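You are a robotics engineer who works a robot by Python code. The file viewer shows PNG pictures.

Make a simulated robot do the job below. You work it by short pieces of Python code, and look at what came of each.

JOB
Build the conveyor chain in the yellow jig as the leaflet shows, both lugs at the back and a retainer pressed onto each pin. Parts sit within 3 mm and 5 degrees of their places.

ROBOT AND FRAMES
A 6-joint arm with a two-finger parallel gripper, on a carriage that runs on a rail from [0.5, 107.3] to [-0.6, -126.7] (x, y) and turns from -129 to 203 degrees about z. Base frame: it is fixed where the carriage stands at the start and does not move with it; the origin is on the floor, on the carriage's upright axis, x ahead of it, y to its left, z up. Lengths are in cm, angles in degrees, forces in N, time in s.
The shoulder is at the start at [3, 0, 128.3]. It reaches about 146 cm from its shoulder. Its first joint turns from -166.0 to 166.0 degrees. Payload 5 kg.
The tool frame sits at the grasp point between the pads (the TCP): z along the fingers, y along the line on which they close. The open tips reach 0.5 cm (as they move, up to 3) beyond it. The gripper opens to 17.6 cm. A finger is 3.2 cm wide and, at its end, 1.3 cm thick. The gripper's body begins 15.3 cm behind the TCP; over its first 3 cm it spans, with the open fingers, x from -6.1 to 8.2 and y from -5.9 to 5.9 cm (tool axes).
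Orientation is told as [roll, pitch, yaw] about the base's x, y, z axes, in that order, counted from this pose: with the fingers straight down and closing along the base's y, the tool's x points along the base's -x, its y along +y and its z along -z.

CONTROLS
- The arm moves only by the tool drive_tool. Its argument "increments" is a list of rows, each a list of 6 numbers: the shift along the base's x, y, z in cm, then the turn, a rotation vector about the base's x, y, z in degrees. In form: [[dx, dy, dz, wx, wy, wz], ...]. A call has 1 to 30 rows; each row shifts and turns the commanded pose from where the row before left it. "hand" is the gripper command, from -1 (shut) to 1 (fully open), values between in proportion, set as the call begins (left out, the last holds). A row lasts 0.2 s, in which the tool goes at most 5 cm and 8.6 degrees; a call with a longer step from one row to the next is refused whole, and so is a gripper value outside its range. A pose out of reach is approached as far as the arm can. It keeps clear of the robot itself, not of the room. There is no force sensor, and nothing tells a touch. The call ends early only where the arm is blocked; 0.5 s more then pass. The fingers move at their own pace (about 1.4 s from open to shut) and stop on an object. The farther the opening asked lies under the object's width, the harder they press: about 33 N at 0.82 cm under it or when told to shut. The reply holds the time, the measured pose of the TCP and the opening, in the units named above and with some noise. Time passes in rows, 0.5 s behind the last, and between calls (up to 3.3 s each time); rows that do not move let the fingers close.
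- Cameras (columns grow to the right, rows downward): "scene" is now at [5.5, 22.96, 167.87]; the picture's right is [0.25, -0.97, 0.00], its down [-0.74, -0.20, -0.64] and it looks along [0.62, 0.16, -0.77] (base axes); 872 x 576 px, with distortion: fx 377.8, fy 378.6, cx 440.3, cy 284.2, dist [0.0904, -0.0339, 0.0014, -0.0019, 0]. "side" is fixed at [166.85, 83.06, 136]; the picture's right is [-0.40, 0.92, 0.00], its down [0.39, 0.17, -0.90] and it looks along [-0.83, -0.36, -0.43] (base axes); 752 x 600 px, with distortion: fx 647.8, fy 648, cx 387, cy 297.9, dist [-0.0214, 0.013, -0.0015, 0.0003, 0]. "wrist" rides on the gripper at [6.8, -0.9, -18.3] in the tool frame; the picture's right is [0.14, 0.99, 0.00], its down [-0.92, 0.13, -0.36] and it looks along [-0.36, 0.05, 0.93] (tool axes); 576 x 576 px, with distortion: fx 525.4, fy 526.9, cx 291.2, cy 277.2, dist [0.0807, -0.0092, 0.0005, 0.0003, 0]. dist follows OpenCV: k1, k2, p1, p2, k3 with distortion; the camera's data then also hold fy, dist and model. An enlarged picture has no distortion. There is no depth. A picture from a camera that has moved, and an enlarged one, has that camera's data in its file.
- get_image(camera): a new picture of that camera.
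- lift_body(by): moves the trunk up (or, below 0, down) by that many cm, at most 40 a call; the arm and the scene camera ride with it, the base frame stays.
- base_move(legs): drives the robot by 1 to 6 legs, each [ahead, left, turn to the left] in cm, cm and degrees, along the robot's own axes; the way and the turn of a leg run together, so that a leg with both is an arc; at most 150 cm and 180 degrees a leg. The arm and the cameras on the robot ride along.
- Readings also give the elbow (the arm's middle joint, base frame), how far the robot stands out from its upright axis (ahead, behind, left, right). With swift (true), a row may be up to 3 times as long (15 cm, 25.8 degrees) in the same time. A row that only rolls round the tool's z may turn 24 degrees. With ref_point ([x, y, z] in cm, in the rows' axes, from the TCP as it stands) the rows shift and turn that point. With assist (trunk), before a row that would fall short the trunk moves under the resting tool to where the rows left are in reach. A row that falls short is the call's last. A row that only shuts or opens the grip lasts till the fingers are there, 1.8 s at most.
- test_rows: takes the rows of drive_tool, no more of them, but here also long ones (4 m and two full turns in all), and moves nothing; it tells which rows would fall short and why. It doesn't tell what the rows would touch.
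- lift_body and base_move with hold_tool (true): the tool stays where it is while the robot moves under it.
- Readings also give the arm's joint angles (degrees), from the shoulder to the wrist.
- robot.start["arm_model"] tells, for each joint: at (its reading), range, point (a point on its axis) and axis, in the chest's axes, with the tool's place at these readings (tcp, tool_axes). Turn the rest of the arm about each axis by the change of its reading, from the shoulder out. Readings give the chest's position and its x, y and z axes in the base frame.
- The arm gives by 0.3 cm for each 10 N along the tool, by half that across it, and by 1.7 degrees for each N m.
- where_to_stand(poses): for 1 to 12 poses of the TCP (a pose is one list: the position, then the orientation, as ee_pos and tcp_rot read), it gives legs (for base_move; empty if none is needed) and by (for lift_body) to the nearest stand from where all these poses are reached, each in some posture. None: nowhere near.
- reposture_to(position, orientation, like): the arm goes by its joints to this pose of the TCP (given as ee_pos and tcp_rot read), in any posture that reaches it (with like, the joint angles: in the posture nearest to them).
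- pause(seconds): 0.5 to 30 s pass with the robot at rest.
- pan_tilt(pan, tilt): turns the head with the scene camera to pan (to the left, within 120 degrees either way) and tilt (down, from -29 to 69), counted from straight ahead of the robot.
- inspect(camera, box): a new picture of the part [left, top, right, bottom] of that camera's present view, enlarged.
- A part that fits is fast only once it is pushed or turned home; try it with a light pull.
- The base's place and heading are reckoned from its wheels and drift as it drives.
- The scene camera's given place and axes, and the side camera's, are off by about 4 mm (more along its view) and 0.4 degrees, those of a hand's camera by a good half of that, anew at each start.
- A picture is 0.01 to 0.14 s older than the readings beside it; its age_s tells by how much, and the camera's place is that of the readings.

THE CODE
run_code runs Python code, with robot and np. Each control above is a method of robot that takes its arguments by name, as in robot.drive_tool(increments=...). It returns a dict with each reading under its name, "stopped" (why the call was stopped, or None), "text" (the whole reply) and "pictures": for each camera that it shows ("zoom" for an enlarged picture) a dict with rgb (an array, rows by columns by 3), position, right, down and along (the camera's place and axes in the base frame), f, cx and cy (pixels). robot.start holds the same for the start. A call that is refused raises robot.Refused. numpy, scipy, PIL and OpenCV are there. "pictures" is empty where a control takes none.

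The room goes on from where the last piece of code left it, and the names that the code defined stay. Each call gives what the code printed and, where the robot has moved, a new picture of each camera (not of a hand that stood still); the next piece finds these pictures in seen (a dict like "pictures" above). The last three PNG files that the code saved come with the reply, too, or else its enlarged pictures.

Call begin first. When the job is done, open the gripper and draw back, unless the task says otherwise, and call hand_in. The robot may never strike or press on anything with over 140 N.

Request:
begin()

```text
The code runs in /workdir/runs/start0.
time_s: 0.0
ee_pos: [26.85, 79.89, 110.9]
tcp_rot: [0.0, 0.1, 0.0]
grip_width: 17.6
joint angles: [-73.3, 41.6, 0.0, 92.7, 0.0, 45.7, 73.3]
elbow: [16.52, 44.37, 173.66]
trunk travel left (down, up): [-25.0, 10.0]
robot x, y, heading: [0.16, -0.08, 0.2]
stands out: [33.0, 24.7, 130.3, 149.8]
chest position: [-0.0, -0.18, 128.35]
chest axes: [[1.0, 0.0, 0.0], [0.0, 1.0, 0.0], [0.0, 0.0, 1.0]]
head pan, tilt: [14.7, 50.3]
at 0 s; pictures: scene, wrist, side
```

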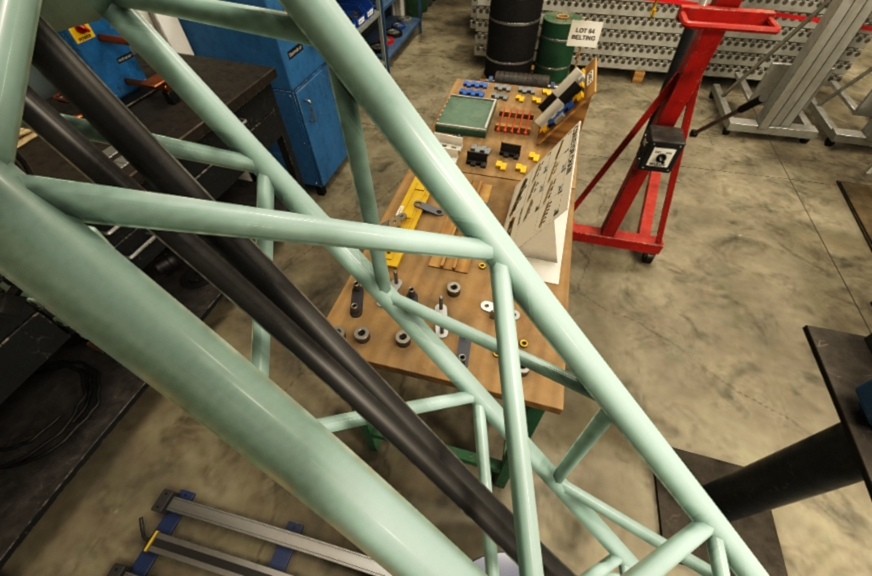

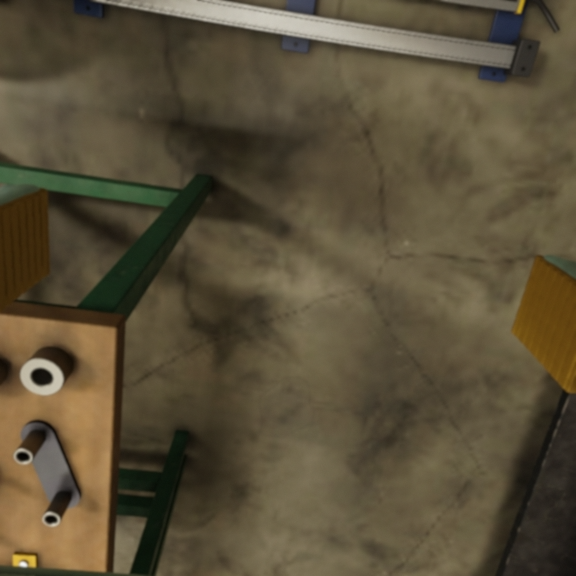

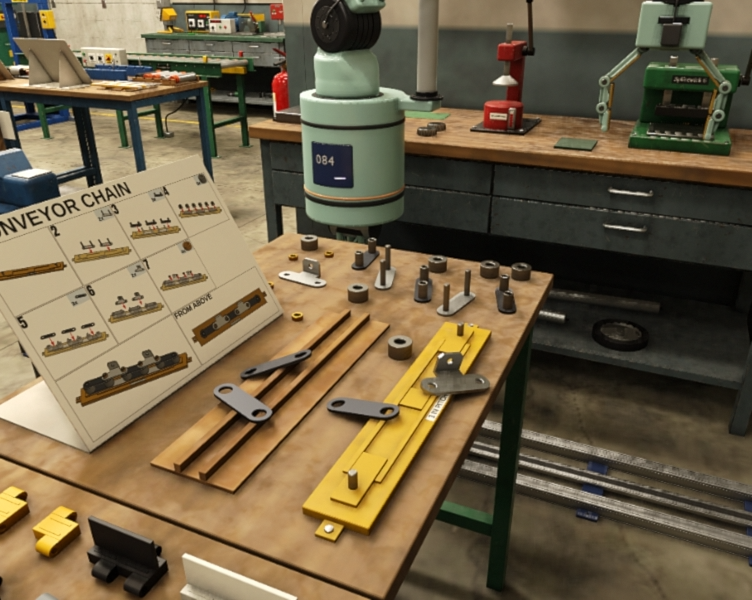

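```python
print(robot.start.keys())
for k,v in robot.start.items():
    if k not in ('pictures',): print(k, v)
for k,p in robot.start['pictures'].items():
    print(k,{a:b for a,b in p.items() if a!='rgb'})
r=robot.inspect(camera='side',box=[0,140,300,460])
r=robot.inspect(camera='side',box=[260,210,560,400])
r=robot.inspect(camera='side',box=[140,290,520,560])
```

```text
dict_keys(['stopped', 'text', 'time_s', 'ee_pos', 'tcp_rot', 'grip_width', 'joint angles', 'elbow', 'trunk travel left (down, up)', 'robot x, y, heading', 'stands out', 'chest position', 'chest axes', 'head pan, tilt', 'pictures', 'arm_model'])
stopped None
text time_s: 0.0
ee_pos: [26.85, 79.89, 110.9]
tcp_rot: [0.0, 0.1, 0.0]
grip_width: 17.6
joint angles: [-73.3, 41.6, 0.0, 92.7, 0.0, 45.7, 73.3]
elbow: [16.52, 44.37, 173.66]
trunk travel left (down, up): [-25.0, 10.0]
robot x, y, heading: [0.16, -0.08, 0.2]
stands out: [33.0, 24.7, 130.3, 149.8]
chest position: [-0.0, -0.18, 128.35]
chest axes: [[1.0, 0.0, 0.0], [0.0, 1.0, 0.0], [0.0, 0.0, 1.0]]
head pan, tilt: [14.7, 50.3]
time_s 0.0
ee_pos [26.85, 79.89, 110.9]
tcp_rot [0.0, 0.1, 0.0]
grip_width 17.6
joint angles [-73.3, 41.6, 0.0, 92.7, 0.0, 45.7, 73.3]
elbow [16.52, 44.37, 173.66]
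trunk travel left (down, up) [-25.0, 10.0]
robot x, y, heading [0.16, -0.08, 0.2]
stands out [33.0, 24.7, 130.3, 149.8]
chest position [-0.0, -0.18, 128.35]
chest axes [[1.0, 0.0, 0.0], [0.0, 1.0, 0.0], [0.0, 0.0, 1.0]]
head pan, tilt [14.7, 50.3]
arm_model {'at': [-73.33, 41.64, 0.0, 92.7, 0.0, 45.66, 73.33], 'range': [[-164.0, 164.0], [-84.0, 118.0], [0.0, 0.0], [2.0, 147.0], [-164.0, 164.0], [-115.0, 115.0], [-172.0, 172.0]], 'point': [[3.0, 0.0, -17.8], [3.0, 0.0, 0.0], [6.71, 12.41, 14.56], [16.35, 44.57, 45.56], [20.34, 57.9, 38.25], [26.9, 79.81, 15.9], [26.9, 79.81, 8.9]], 'axis': [[0.0, 0.0, -1.0], [-0.958, 0.2869, 0.0], [0.0, 0.0, 0.0], [-0.958, 0.2869, 0.0], [0.2052, 0.6851, -0.6989], [-0.958, 0.2868, 0.0], [0.0, -0.0001, -1.0]], 'slides': [False, False, False, False, False, False, False], 'tcp': [26.9, 79.81, -17.4], 'tool_axes': [[-1.0, -0.0001, 0.0], [-0.0001, 1.0, -0.0001], [0.0, -0.0001, -1.0]]}
scene {'position': array([  5.5 ,  22.96, 167.87]), 'right': array([ 0.2535, -0.9673,  0.    ]), 'down': array([-0.7447, -0.1951, -0.6383]), 'along': array([ 0.6174,  0.1618, -0.7698]), 'f': 377.8, 'cx': 440.3, 'cy': 284.2, 'fy': 378.6, 'dist': array([ 0.0904, -0.0339,  0.0014, -0.0019,  0.    ]), 'model': 'radial', 'age_s': 0.052}
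wrist {'position': array([ 20.11,  78.88, 129.05]), 'right': array([-1.389e-01,  9.903e-01, -4.000e-04]), 'down': array([0.9233, 0.1296, 0.3616]), 'along': array([ 0.3581,  0.0499, -0.9323]), 'f': 525.4, 'cx': 291.2, 'cy': 277.2, 'fy': 526.9, 'dist': array([ 0.0807, -0.0092,  0.0005,  0.0003,  0.    ]), 'model': 'radial', 'age_s': 0.021}
side {'position': array([166.85,  83.06, 136.  ]), 'right': array([-0.3962,  0.9182,  0.    ]), 'down': array([ 0.3942,  0.1701, -0.9032]), 'along': array([-0.8293, -0.3578, -0.4293]), 'f': 647.8, 'cx': 387.0, 'cy': 297.9, 'fy': 648.0, 'dist': array([-0.0214,  0.013 , -0.0015,  0.0003,  0.    ]), 'model': 'radial', 'age_s': 0.066}
at 0 s; pictures: 002_zoom.png, 003_zoom.png, 004_zoom.png
```

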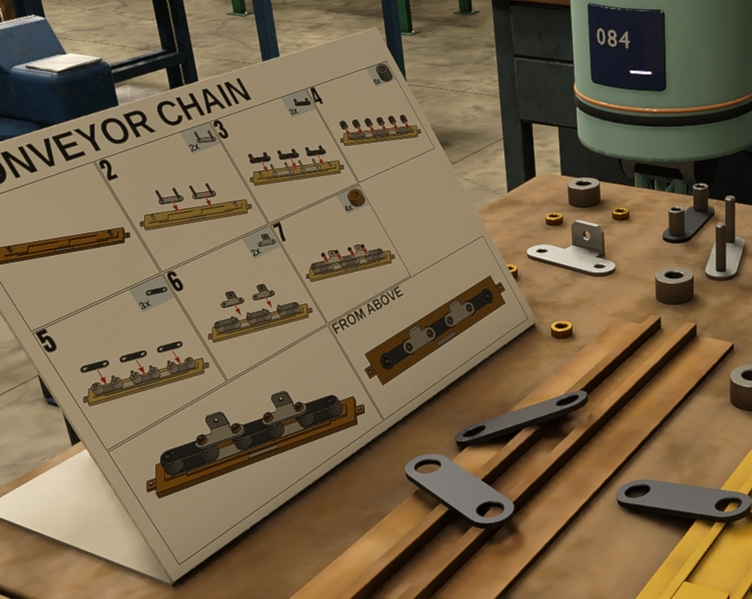

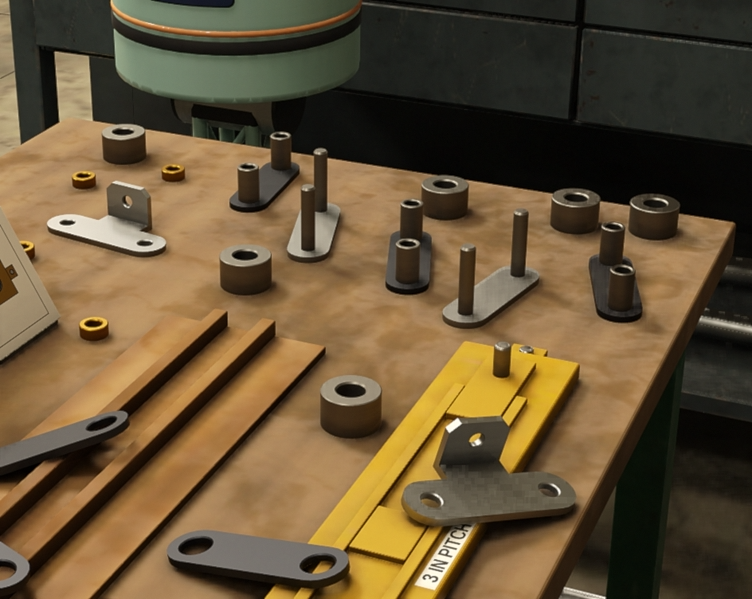

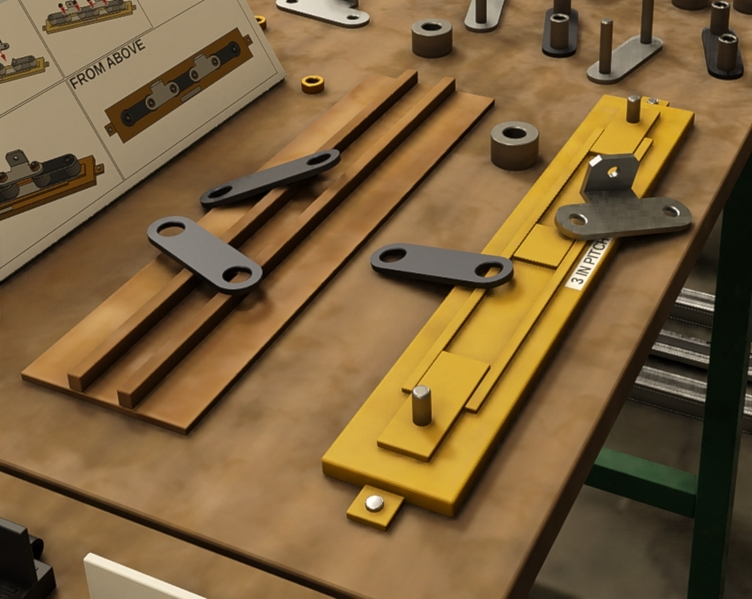

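```python
r=robot.inspect(camera='side',box=[0,200,140,310])
r=robot.inspect(camera='side',box=[100,160,250,280])
r=robot.inspect(camera='side',box=[10,250,220,380])
```

```text
at 0 s; pictures: 005_zoom.png, 006_zoom.png, 007_zoom.png
```

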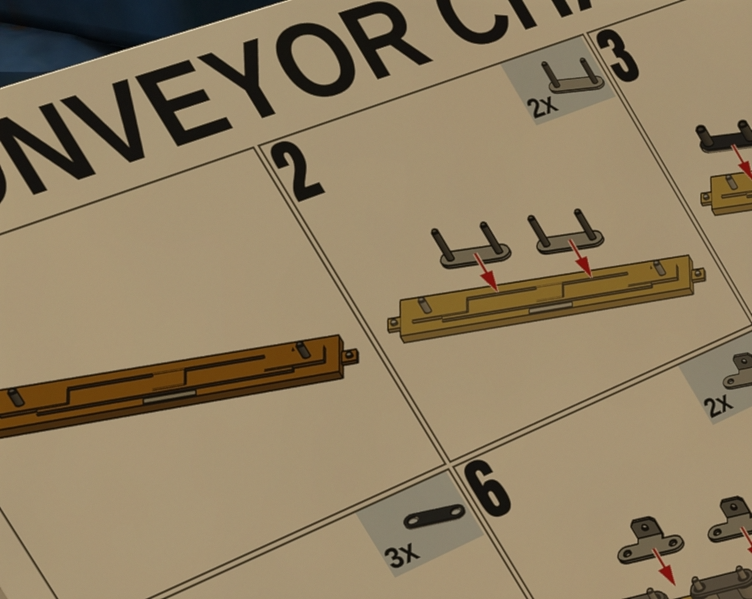

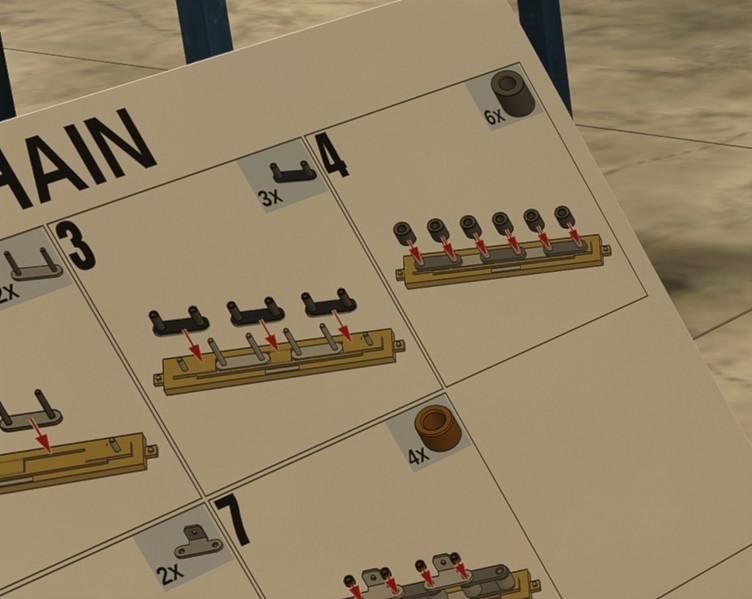

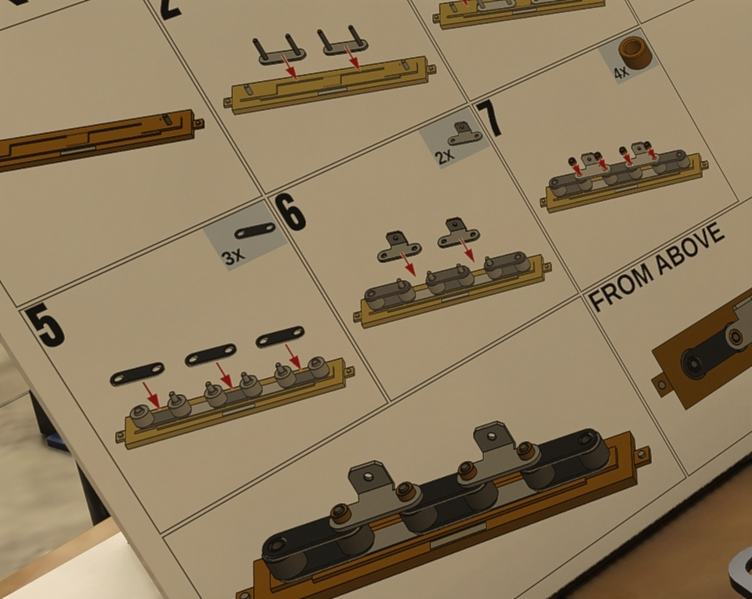

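```python
r=robot.inspect(camera='side',box=[60,320,200,430])
r=robot.inspect(camera='side',box=[160,265,290,370])
r=robot.inspect(camera='scene',box=[310,150,620,420])
```

```text
at 0 s; pictures: 008_zoom.png, 009_zoom.png, 010_zoom.png
```

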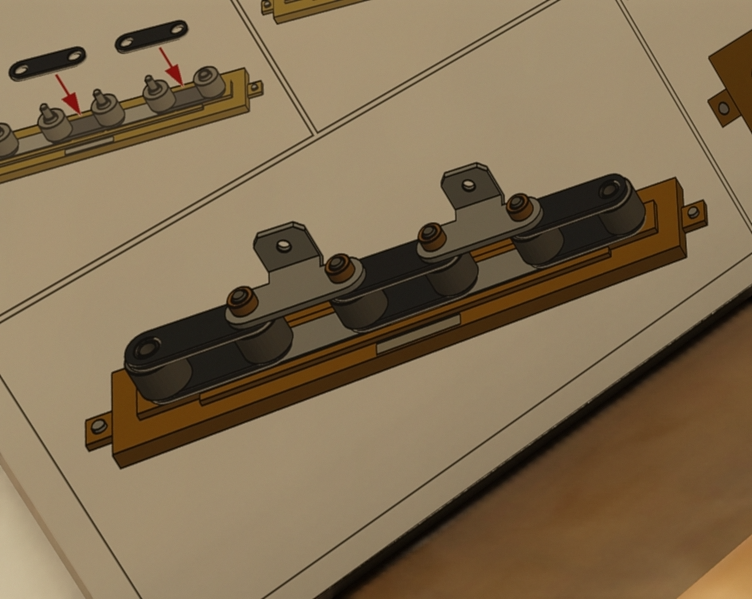

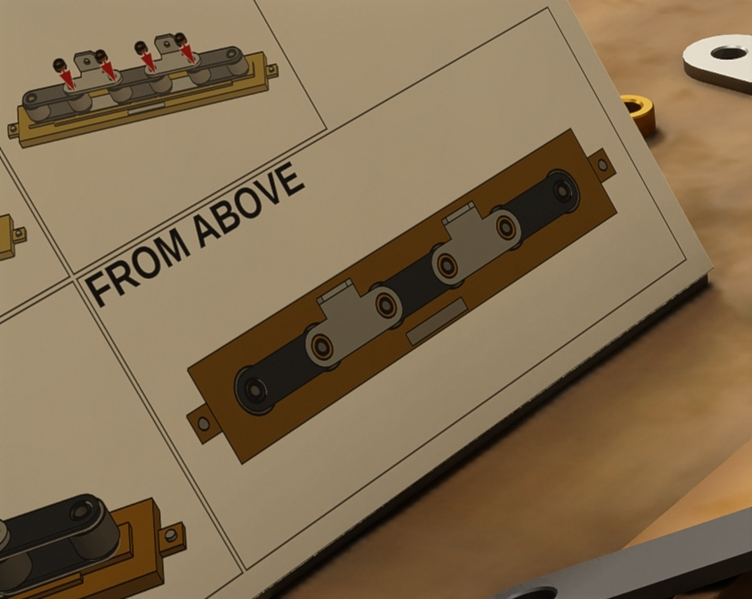

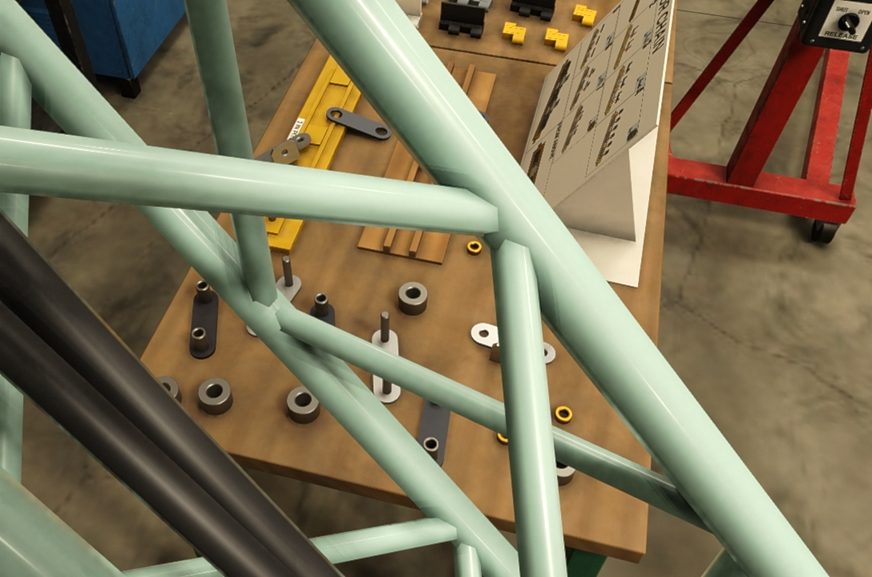

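```python
import cv2, json, os
from scipy.spatial.transform import Rotation as Rot
from PIL import Image, ImageDraw
np.set_printoptions(precision=2, suppress=True, linewidth=160)
def Kof(p):
    return np.array([[p['f'],0,p['cx']],[0,p.get('fy',p['f']),p['cy']],[0,0,1.]])
def Rof(p):
    R=np.array([p['right'],p['down'],p['along']],float).T
    u,s,vt=np.linalg.svd(R); return u@vt
def ray(p,uv):
    uv=np.array(uv,float).reshape(-1,1,2)
    d=p.get('dist',None)
    n=cv2.undistortPoints(uv,Kof(p),None if d is None else np.array(d,float)).reshape(-1,2)
    v=np.c_[n,np.ones(len(n))]@Rof(p).T
    return v/np.linalg.norm(v,axis=1,keepdims=True)
def onz(p,uv,z):
    v=ray(p,uv); o=np.array(p['position'])
    t=(z-o[2])/v[:,2]
    r=o+v*t[:,None]
    return r[0] if len(r)==1 else r
def proj(p,X):
    X=np.array(X,float).reshape(-1,3)
    c=(X-np.array(p['position']))@Rof(p)
    d=p.get('dist',None)
    uv,_=cv2.projectPoints(c,np.zeros(3),np.zeros(3),Kof(p),None if d is None else np.array(d,float))
    uv=uv.reshape(-1,2)
    return uv[0] if len(uv)==1 else uv
def tri(obs):
    A=np.zeros((3,3));b=np.zeros(3)
    for p,uv in obs:
        v=ray(p,uv)[0];M=np.eye(3)-np.outer(v,v);A+=M;b+=M@np.array(p['position'])
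    X=np.linalg.solve(A,b)
    return X,[float(np.round(np.linalg.norm(proj(p,X)-uv),2)) for p,uv in obs]
S0=robot.start['pictures']
zs=robot.inspect(camera='scene',box=[310,150,620,420])['pictures']['zoom']
zd=robot.inspect(camera='side',box=[260,210,560,400])['pictures']['zoom']
print({a:b for a,b in zs.items() if a!='rgb'})
print('roller',tri([(zs,(412,292)),(zd,(245,255))]))
print('ret',tri([(zs,(474,245)),(zd,(94,322))]))
print('pin',tri([(zs,(384,314)),(zd,(307,187))]))
print('rack corner',tri([(zs,(358,248)),(zd,(325,348))]))
print('corner',tri([(S0['wrist'],(123,316)),(zd,(735,222))]))
print('corner2',tri([(zs,(646,553)),(zd,(66,118))]))
print(os.listdir('.'))
```

```text
{'position': array([  5.5 ,  22.96, 167.87]), 'right': array([ 0.25, -0.97,  0.  ]), 'down': array([-0.74, -0.2 , -0.64]), 'along': array([ 0.62,  0.16, -0.77]), 'f': 817.9, 'cx': 383.8, 'cy': 287.1, 'age_s': 0.052}
roller (array([70.5 , 35.99, 87.16]), [2.19, 3.85])
ret (array([81.88, 29.97, 85.75]), [2.17, 4.32])
pin (array([63.78, 37.94, 90.3 ]), [2.14, 3.44])
rack corner (array([77.83, 45.36, 85.06]), [1.47, 2.99])
corner (array([43.33, 66.31, 84.25]), [0.49, 0.54])
corner2 (array([44.47,  4.76, 84.68]), [1.86, 2.07])
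['now.json', '.link', '.new', '.mark', '.shown', 'printed.txt', 'pics']
at 0 s; pictures: 011_zoom.png, 012_zoom.png
```

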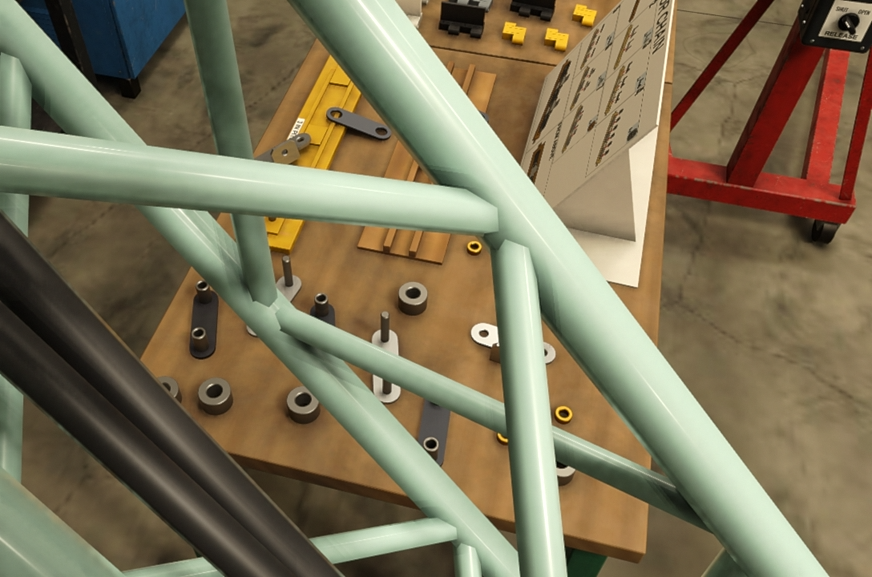

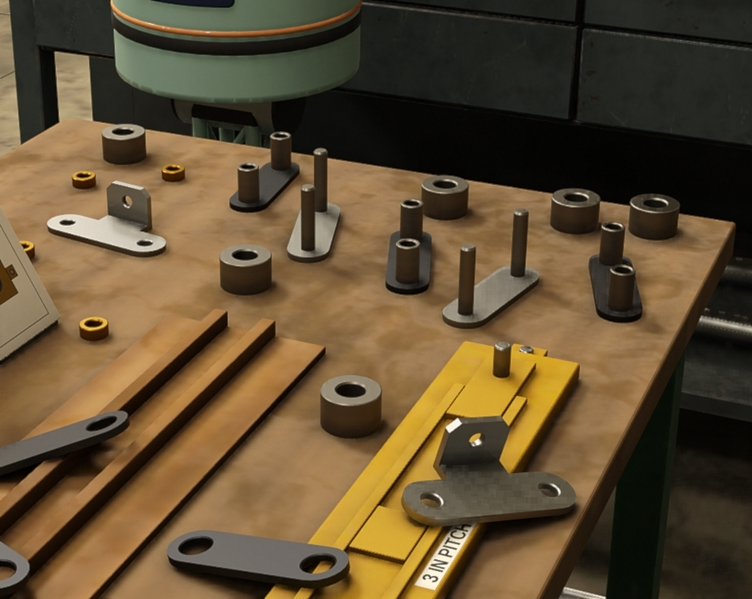

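```python
sd=S0['side']
for n,uv,z in [('jig peg near robot',(460,332),87),('jig peg far',(353,486),87),('leaf br',(281,314),84.5),('leaf bl',(91,452),84.5),('table far corner',(390,597),84.5),('rack',(151,463),85),('rack',(233,492),85),('rack',(389,324),85),('plate',(362,408),87),('lug',(455,386),87),('pl2',(277,363),87),('pl3',(243,403),87)]:
    print(n,onz(sd,uv,z))
print(tri([(S0['scene'],(580,122)),(sd,(0,214))]))
print(robot.where_to_stand(poses=[[115,57,88,0,0,0],[60,20,86,0,0,0],[50,60,86,0,0,0]]))
print(robot.where_to_stand(poses=[[110,57,88,0,0,0],[60,20,86,0,0,0],[50,60,86,0,0,0]]))
```

```text
jig peg near robot [79.18 57.85 87.  ]
jig peg far [117.76  57.82  87.  ]
leaf br [80.84 25.62 84.5 ]
leaf bl [122.77  24.11  84.5 ]
table far corner [127.53  66.4   84.5 ]
rack [121.84  32.86  85.  ]
rack [122.04  44.81  85.  ]
rack [77.64 44.94 85.  ]
plate [104.07  52.44  87.  ]
lug [94.34 61.93 87.  ]
pl2 [98.82 36.26 87.  ]
pl3 [109.29  37.59  87.  ]
(array([117.73,  11.4 , 112.36]), [1.58, 3.59])
{'stopped': None, 'text': 'legs: None\nby: None', 'legs': None, 'by': None, 'pictures': {}}
{'stopped': None, 'text': 'legs: None\nby: None', 'legs': None, 'by': None, 'pictures': {}}
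at 0 s; pictures: scene, wrist, side
```

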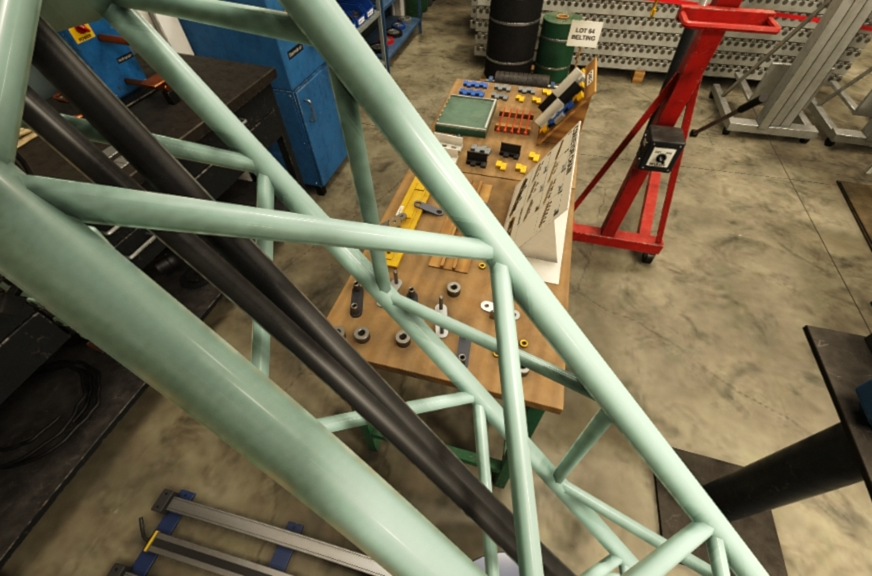

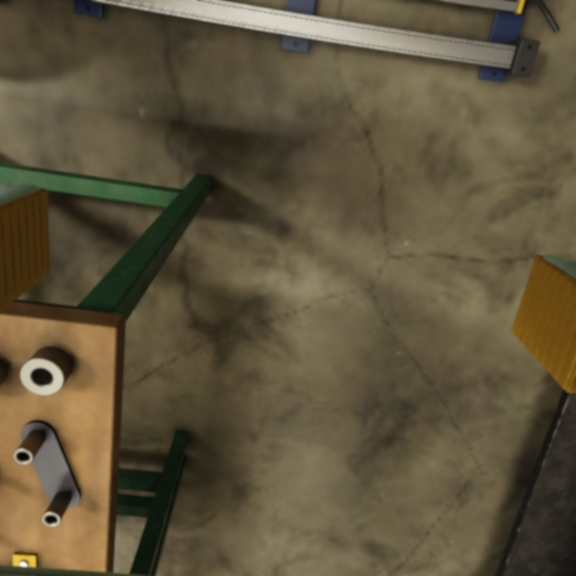

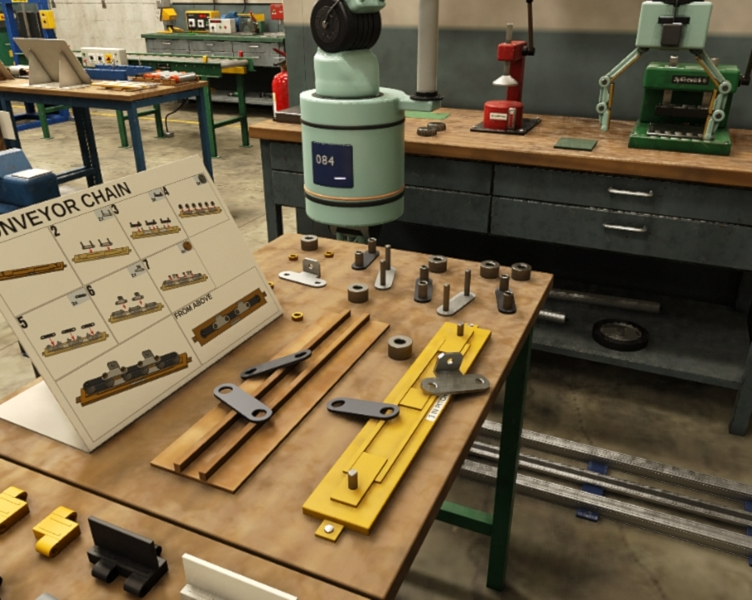

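```python
import time
R0=np.diag([-1.,1,-1])
def Rtool(rpy): return Rot.from_euler('xyz',rpy,degrees=True).as_matrix()@R0
def rpy_of(R): return Rot.from_matrix(R@R0.T).as_euler('xyz',degrees=True)
# commanded pose book-keeping
cmdP=np.array([26.9,79.8,110.9]); cmdR=Rtool([0,0,0])
last=robot.start
def rows_to(P,R,P0,R0_,step=4.0,astep=7.0):
    d=np.array(P,float)-P0
    rv=Rot.from_matrix(R@R0_.T).as_rotvec(degrees=True)
    n=int(max(1,np.ceil(np.linalg.norm(d)/step),np.ceil(np.linalg.norm(rv)/astep)))
    return [list(np.r_[d/n,rv/n])]*n
rows=rows_to([60,48,110],Rtool([0,0,0]),cmdP,cmdR)
print(robot.test_rows(increments=rows)['text'])
r=robot.drive_tool(increments=rows); print(r['text']); print(r.keys())
cmdP=np.array([60,48,110.])
```

```text
every row is in reach
time_s: 2.9
ee_pos: [59.97, 48.03, 110.07]
tcp_rot: [0.5, 0.5, -0.1]
grip_width: 17.6
joint angles: [-39.8, 36.4, 0.0, 105.9, 1.1, 37.7, 38.9]
elbow: [35.5, 27.22, 178.01]
joints allow a turn about the tool's z of: [130.0, -210.0]
trunk travel left (down, up): [-25.0, 10.0]
robot x, y, heading: [0.16, -0.08, 0.2]
stands out: [67.5, 24.7, 130.3, 149.8]
chest position: [-0.02, -0.16, 128.35]
chest axes: [[1.0, 0.0002, 0.0002], [-0.0002, 1.0, -0.0001], [-0.0002, 0.0001, 1.0]]
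head pan, tilt: [14.7, 50.3]
dict_keys(['stopped', 'text', 'time_s', 'ee_pos', 'tcp_rot', 'grip_width', 'joint angles', 'elbow', "joints allow a turn about the tool's z of", 'trunk travel left (down, up)', 'robot x, y, heading', 'stands out', 'chest position', 'chest axes', 'head pan, tilt', 'pictures'])
at 3 s; pictures: scene, wrist, side
```

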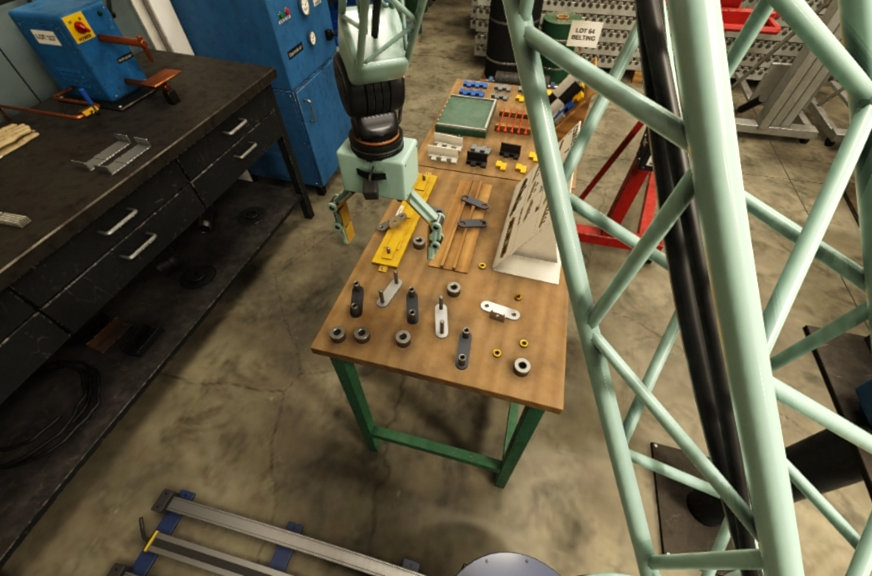

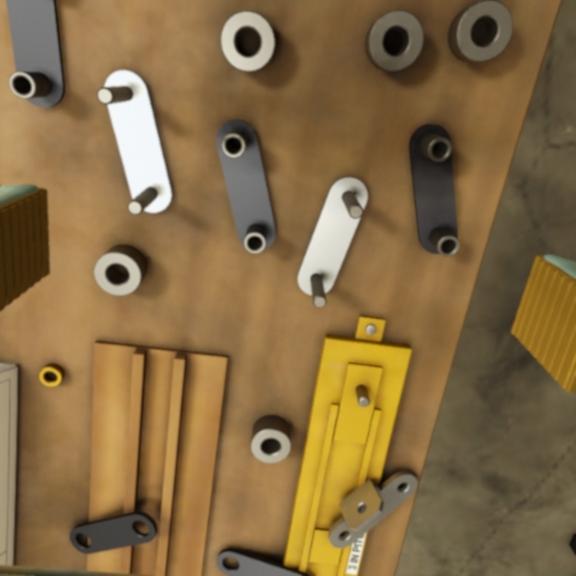

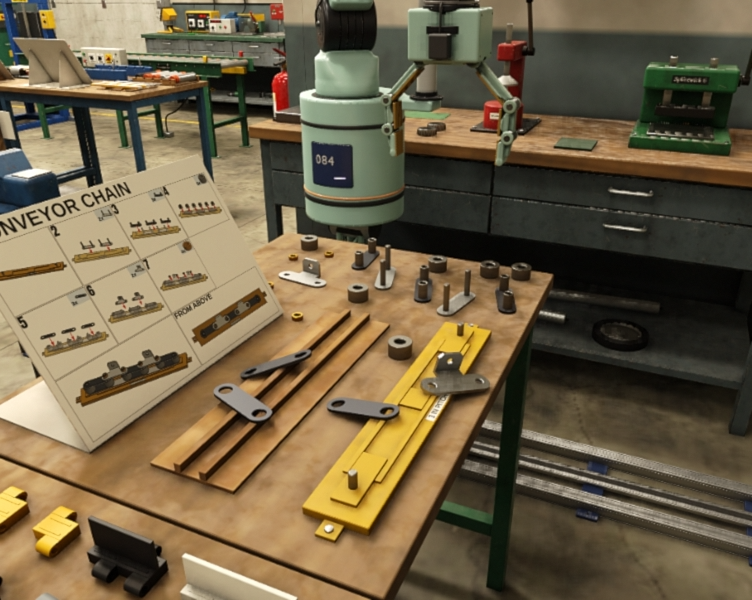

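```python
r=robot.base_move(legs=[[0,50,0]],hold_tool=True); print(r['text'])
r=robot.pan_tilt(pan=-15,tilt=48); print(r['text'])
```

```text
time_s: 13.4
ee_pos: [59.84, 48.09, 110.09]
tcp_rot: [-0.1, -0.1, 0.4]
grip_width: 17.6
joint angles: [2.1, 26.7, 0.0, 128.9, 0.0, 24.4, -2.1]
elbow: [35.98, 49.03, 184.44]
trunk travel left (down, up): [-25.0, 10.0]
robot x, y, heading: [0.44, 49.73, 0.5]
stands out: [65.8, 24.7, 80.6, 199.7]
chest position: [0.21, 49.97, 128.33]
chest axes: [[1.0, 0.0062, 0.0], [-0.0062, 1.0, -0.0001], [0.0, 0.0001, 1.0]]
head pan, tilt: [14.7, 50.3]
time_s: 14.7
ee_pos: [59.84, 48.07, 110.09]
tcp_rot: [-0.1, -0.1, 0.4]
grip_width: 17.6
joint angles: [2.0, 26.7, 0.0, 128.9, 0.0, 24.4, -2.0]
elbow: [35.98, 49.03, 184.44]
trunk travel left (down, up): [-25.0, 10.0]
robot x, y, heading: [0.44, 49.73, 0.5]
stands out: [65.8, 24.7, 80.6, 199.7]
chest position: [0.21, 49.95, 128.33]
chest axes: [[1.0, 0.0062, 0.0], [-0.0062, 1.0, 0.0], [0.0, 0.0, 1.0]]
head pan, tilt: [-14.9, 48.0]
at 15 s; pictures: scene, wrist, side
```

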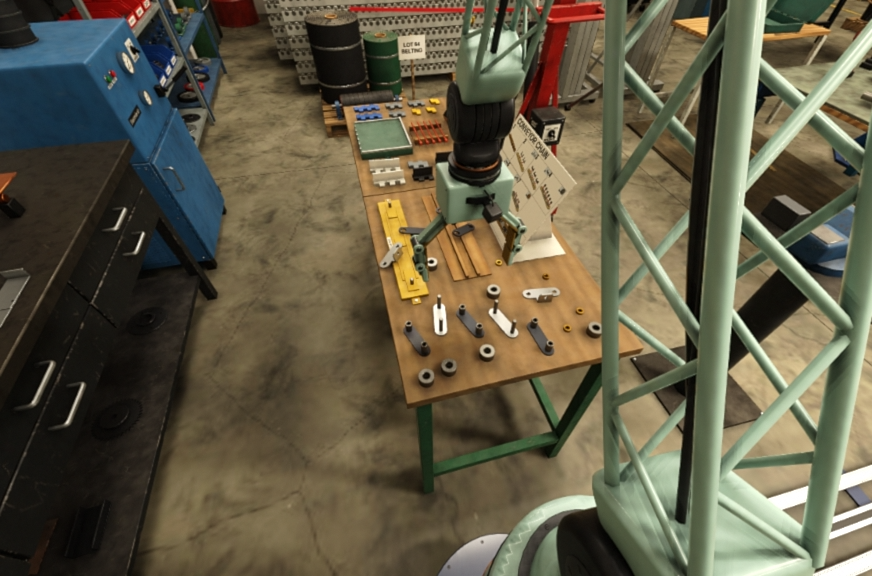

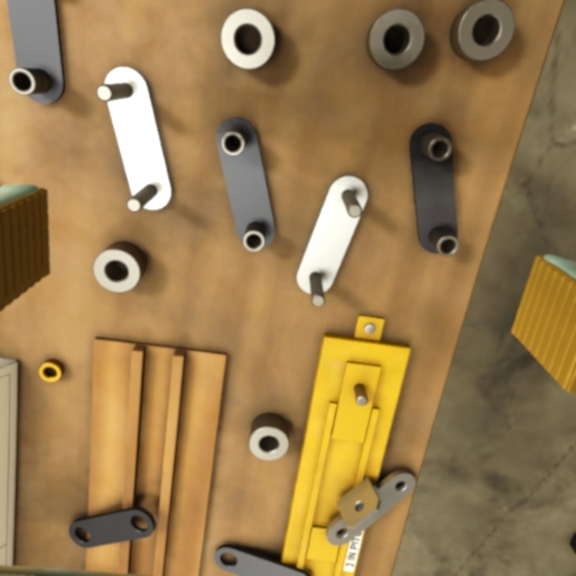

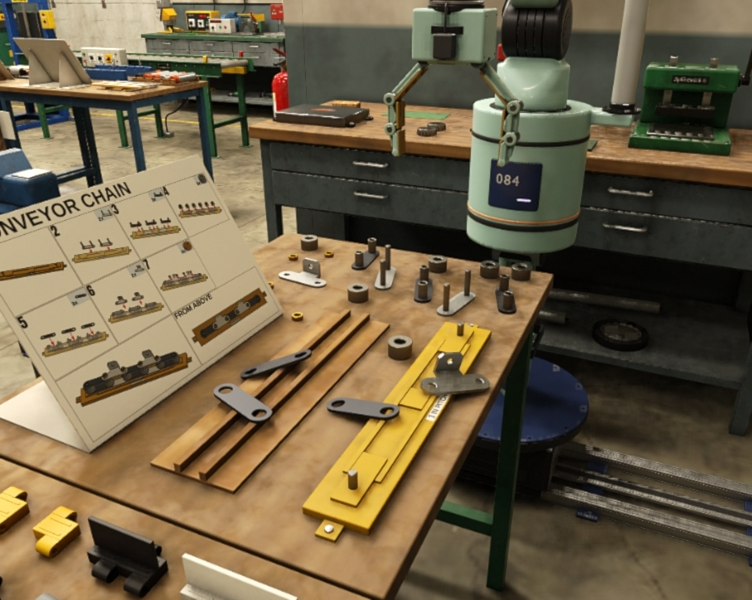

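```python
for i in range(5):
    r=robot.get_image(camera='wrist')
    p=r['pictures']['wrist']
    print({k:v for k,v in r.items() if k not in('pictures','text')}, np.array(p['position']).tolist(), np.array(p['along']).tolist(),np.array(p['right']).tolist())
r=robot.inspect(camera='side',box=[310,330,500,450])
r=robot.inspect(camera='scene',box=[360,190,500,310])
r=robot.inspect(camera='wrist',box=[200,380,430,576])
```

```text
{'stopped': None, 'taken': ''} [53.07, 47.17, 128.34] [0.3576, 0.0495, -0.9325] [-0.143, 0.9897, -0.0023]
{'stopped': None, 'taken': ''} [53.07, 47.17, 128.34] [0.3576, 0.0495, -0.9325] [-0.143, 0.9897, -0.0023]
{'stopped': None, 'taken': ''} [53.07, 47.17, 128.34] [0.3576, 0.0495, -0.9325] [-0.143, 0.9897, -0.0023]
{'stopped': None, 'taken': ''} [53.07, 47.17, 128.34] [0.3576, 0.0495, -0.9325] [-0.143, 0.9897, -0.0023]
{'stopped': None, 'taken': ''} [53.07, 47.17, 128.34] [0.3576, 0.0495, -0.9325] [-0.143, 0.9897, -0.0023]
at 15 s; pictures: 027_zoom.png, 028_zoom.png, 029_zoom.png
```

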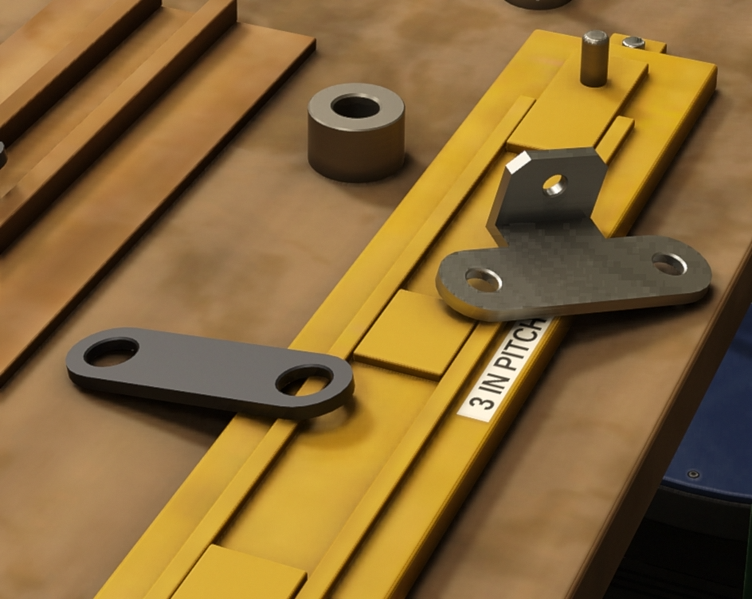

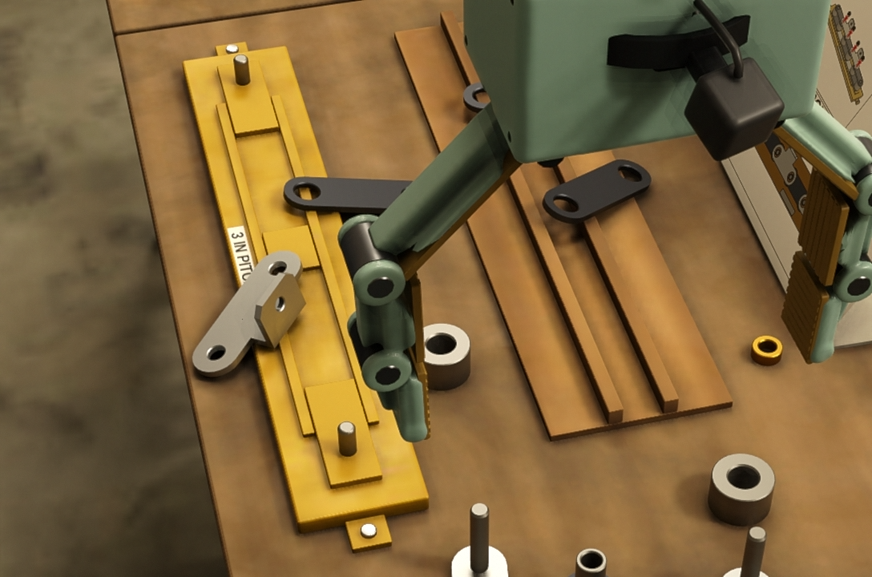

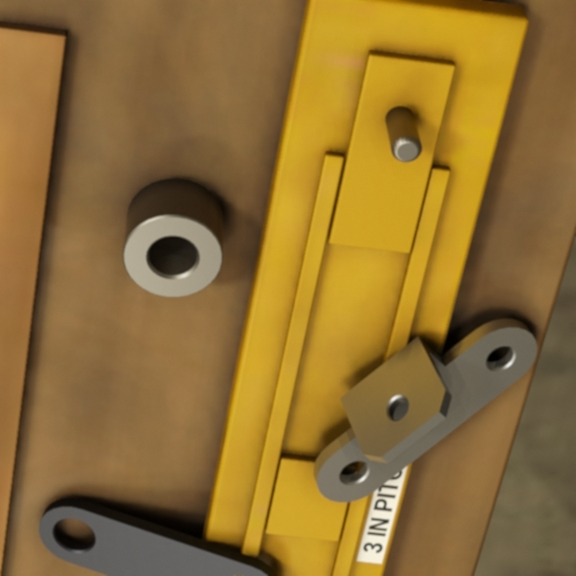

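```python
acc=[]
for i in range(6):
    r=robot.pause(seconds=0.5)
    p=robot.get_image(camera='wrist')['pictures']['wrist']
    Rt=Rtool(r['tcp_rot']); 
    print(r['time_s'],r['ee_pos'],r['tcp_rot'],r['grip_width'], np.array(p['position']).tolist(), np.array(p['along']).tolist(),np.array(p['right']).tolist(), Rt.T@(np.array(p['position'])-r['ee_pos']))
p=S0['wrist'];Rt=Rtool(robot.start['tcp_rot']);print(Rt.T@(np.array(p['position'])-robot.start['ee_pos'])); print(np.round(Rt.T@Rof(p),4).tolist())
```

```text
15.2 [59.84, 48.07, 110.09] [-0.1, -0.1, 0.4] 17.6 [53.07, 47.17, 128.34] [0.3576, 0.0495, -0.9325] [-0.143, 0.9897, -0.0023] [  6.74  -0.88 -18.26]
15.8 [59.84, 48.07, 110.09] [-0.1, -0.1, 0.4] 17.6 [53.07, 47.17, 128.34] [0.3576, 0.0495, -0.9325] [-0.143, 0.9897, -0.0023] [  6.74  -0.88 -18.26]
16.3 [59.84, 48.07, 110.09] [-0.1, -0.1, 0.4] 17.6 [53.07, 47.17, 128.34] [0.3576, 0.0495, -0.9325] [-0.143, 0.9897, -0.0023] [  6.74  -0.88 -18.26]
16.8 [59.84, 48.07, 110.09] [-0.1, -0.1, 0.4] 17.6 [53.07, 47.17, 128.34] [0.3576, 0.0495, -0.9325] [-0.143, 0.9897, -0.0023] [  6.74  -0.88 -18.26]
17.3 [59.84, 48.07, 110.09] [-0.1, -0.1, 0.4] 17.6 [53.07, 47.17, 128.34] [0.3575, 0.0495, -0.9326] [-0.143, 0.9897, -0.0023] [  6.74  -0.88 -18.26]
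17.8 [59.84, 48.07, 110.09] [-0.1, -0.1, 0.4] 17.6 [53.07, 47.17, 128.34] [0.3576, 0.0495, -0.9325] [-0.143, 0.9897, -0.0023] [  6.74  -0.88 -18.26]
[  6.77  -1.01 -18.14]
[[0.1389, -0.9227, -0.3598], [0.9903, 0.1296, 0.0499], [0.0006, -0.3632, 0.9317]]
at 18 s; pictures: scene, wrist, side
```

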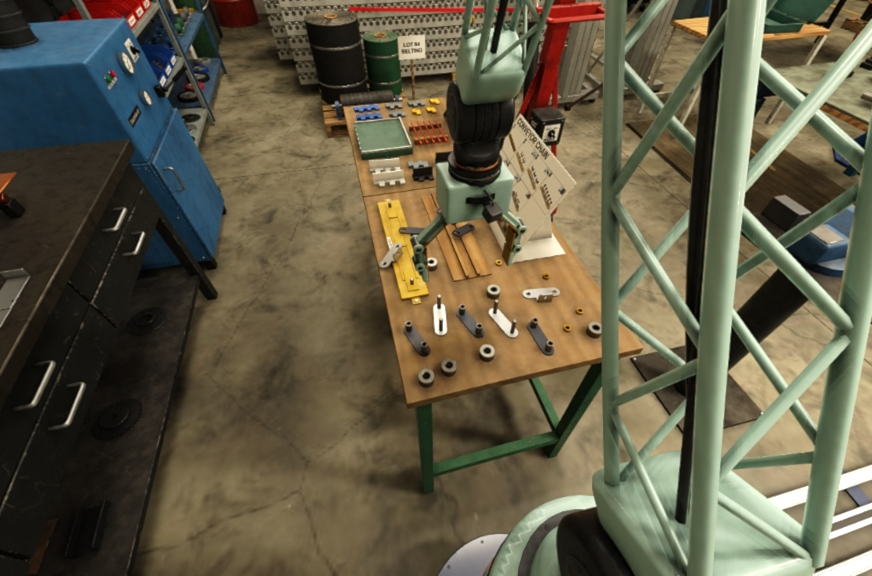

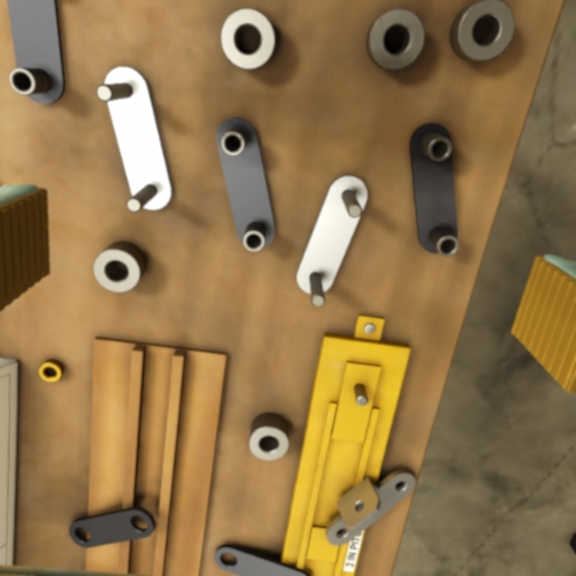

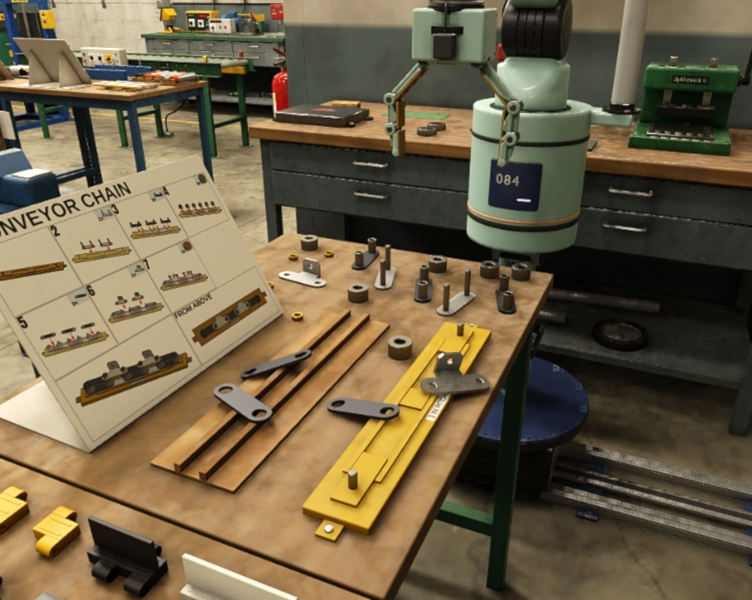

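```python
import pickle
def rd(r):
    global last
    if 'ee_pos' in r: last=r
    return r
def meas():
    return np.array(last['ee_pos'],float),Rtool(last['tcp_rot'])
rd(robot.pause(seconds=0.5))
cmdP,cmdR=meas()
def drive(rows,hand=None,**kw):
    global cmdP,cmdR
    out=None
    for i in range(0,len(rows),30):
        a=dict(increments=[[float(x) for x in q] for q in rows[i:i+30]],**kw)
        if hand is not None: a['hand']=float(hand)
        out=rd(robot.drive_tool(**a))
        if out['stopped']:
            print('STOPPED',out['stopped'],out['ee_pos']); cmdP,cmdR=meas(); return out
        for q in rows[i:i+30]:
            cmdP=cmdP+np.array(q[:3]); cmdR=Rot.from_rotvec(q[3:],degrees=True).as_matrix()@cmdR
    return out
def err():
    P,R=meas()
    return P-cmdP, Rot.from_matrix(R@cmdR.T).as_rotvec(degrees=True)
def go(P,R=None,step=4.0,astep=7.0,hand=None,settle=2):
    if R is None: R=cmdR
    elif np.shape(R)==(3,): R=Rtool(R)
    rows=rows_to(P,R,cmdP,cmdR,step,astep)+[[0]*6]*settle
    return drive(rows,hand)
def zoom(cam,X=None,size=96,uv=None,base=None):
    p=base if base is not None else robot.get_image(camera=cam)['pictures'][cam]
    H,W=p['rgb'].shape[:2]
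    if uv is None: uv=proj(p,X)
    w=size;h=size*H/W
    l=np.clip(uv[0]-w/2,0,W-w);t=np.clip(uv[1]-h/2,0,H-h)
    return robot.inspect(camera=cam,box=[int(round(l)),int(round(t)),int(round(l+w)),int(round(t+h))])['pictures']['zoom']
def tiles(n=3):
    out=[];s=576//n
    for j in range(n):
        for i in range(n):
            out.append(robot.inspect(camera='wrist',box=[i*s,j*s,(i+1)*s,(j+1)*s])['pictures']['zoom'])
    return out
survey=[]
def snap(n=3):
    w=robot.get_image(camera='wrist')['pictures']['wrist']
    d=dict(w=w,t=tiles(n),ee=np.array(last['ee_pos']),rpy=np.array(last['tcp_rot']),cmdP=cmdP.copy(),cmdR=cmdR.copy(),q=last['joint angles'])
    survey.append(d); return d
t0=time.time()
for P,rpy in [([58,52,100],[0,0,0]),([58,38,100],[0,0,0]),([58,22,100],[0,0,0]),([60,30,100],[0,0,60])]:
    r=go(P,rpy); d=snap()
    print(P,rpy,err(),d['w']['position'],cmdR.T@(d['w']['position']-cmdP),r['joint angles'],r['chest position'])
print(time.time()-t0)
```

```text
[58, 52, 100] [0, 0, 0] (array([ 0.07,  0.16, -0.16]), array([ 0.2,  0.2, -0.2])) [ 51.31  51.16 118.17] [  6.69  -0.84 -18.17] [-2.0, 35.7, 0.0, 133.3, 1.0, 11.2, 1.5] [0.19, 49.94, 128.33]
[58, 38, 100] [0, 0, 0] (array([ 0.08,  0.08, -0.03]), array([ 0.4,  0.3, -0.1])) [ 51.31  37.04 118.26] [  6.69  -0.96 -18.26] [12.7, 36.0, 0.0, 131.7, 2.1, 12.7, -14.2] [0.2, 49.94, 128.33]
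[58, 22, 100] [0, 0, 0] (array([ 0.11, -0.04, -0.01]), array([ 0.3,  0.3, -0.1])) [ 51.28  21.13 118.29] [  6.72  -0.87 -18.29] [27.4, 37.9, 0.0, 124.9, 1.0, 17.6, -27.7] [0.22, 49.94, 128.33]
[60, 30, 100] [0, 0, 60] (array([0.15, 0.2 , 0.12]), array([-0.04,  0.14,  0.1 ])) [ 57.69  23.71 118.46] [  6.6   -1.14 -18.46] [19.4, 37.3, 0.0, 126.5, -0.4, 16.4, -78.7] [0.21, 49.94, 128.33]
45.60953903198242
at 25 s; pictures: scene, wrist, side, 085_zoom.png, 086_zoom.png, 087_zoom.png
```

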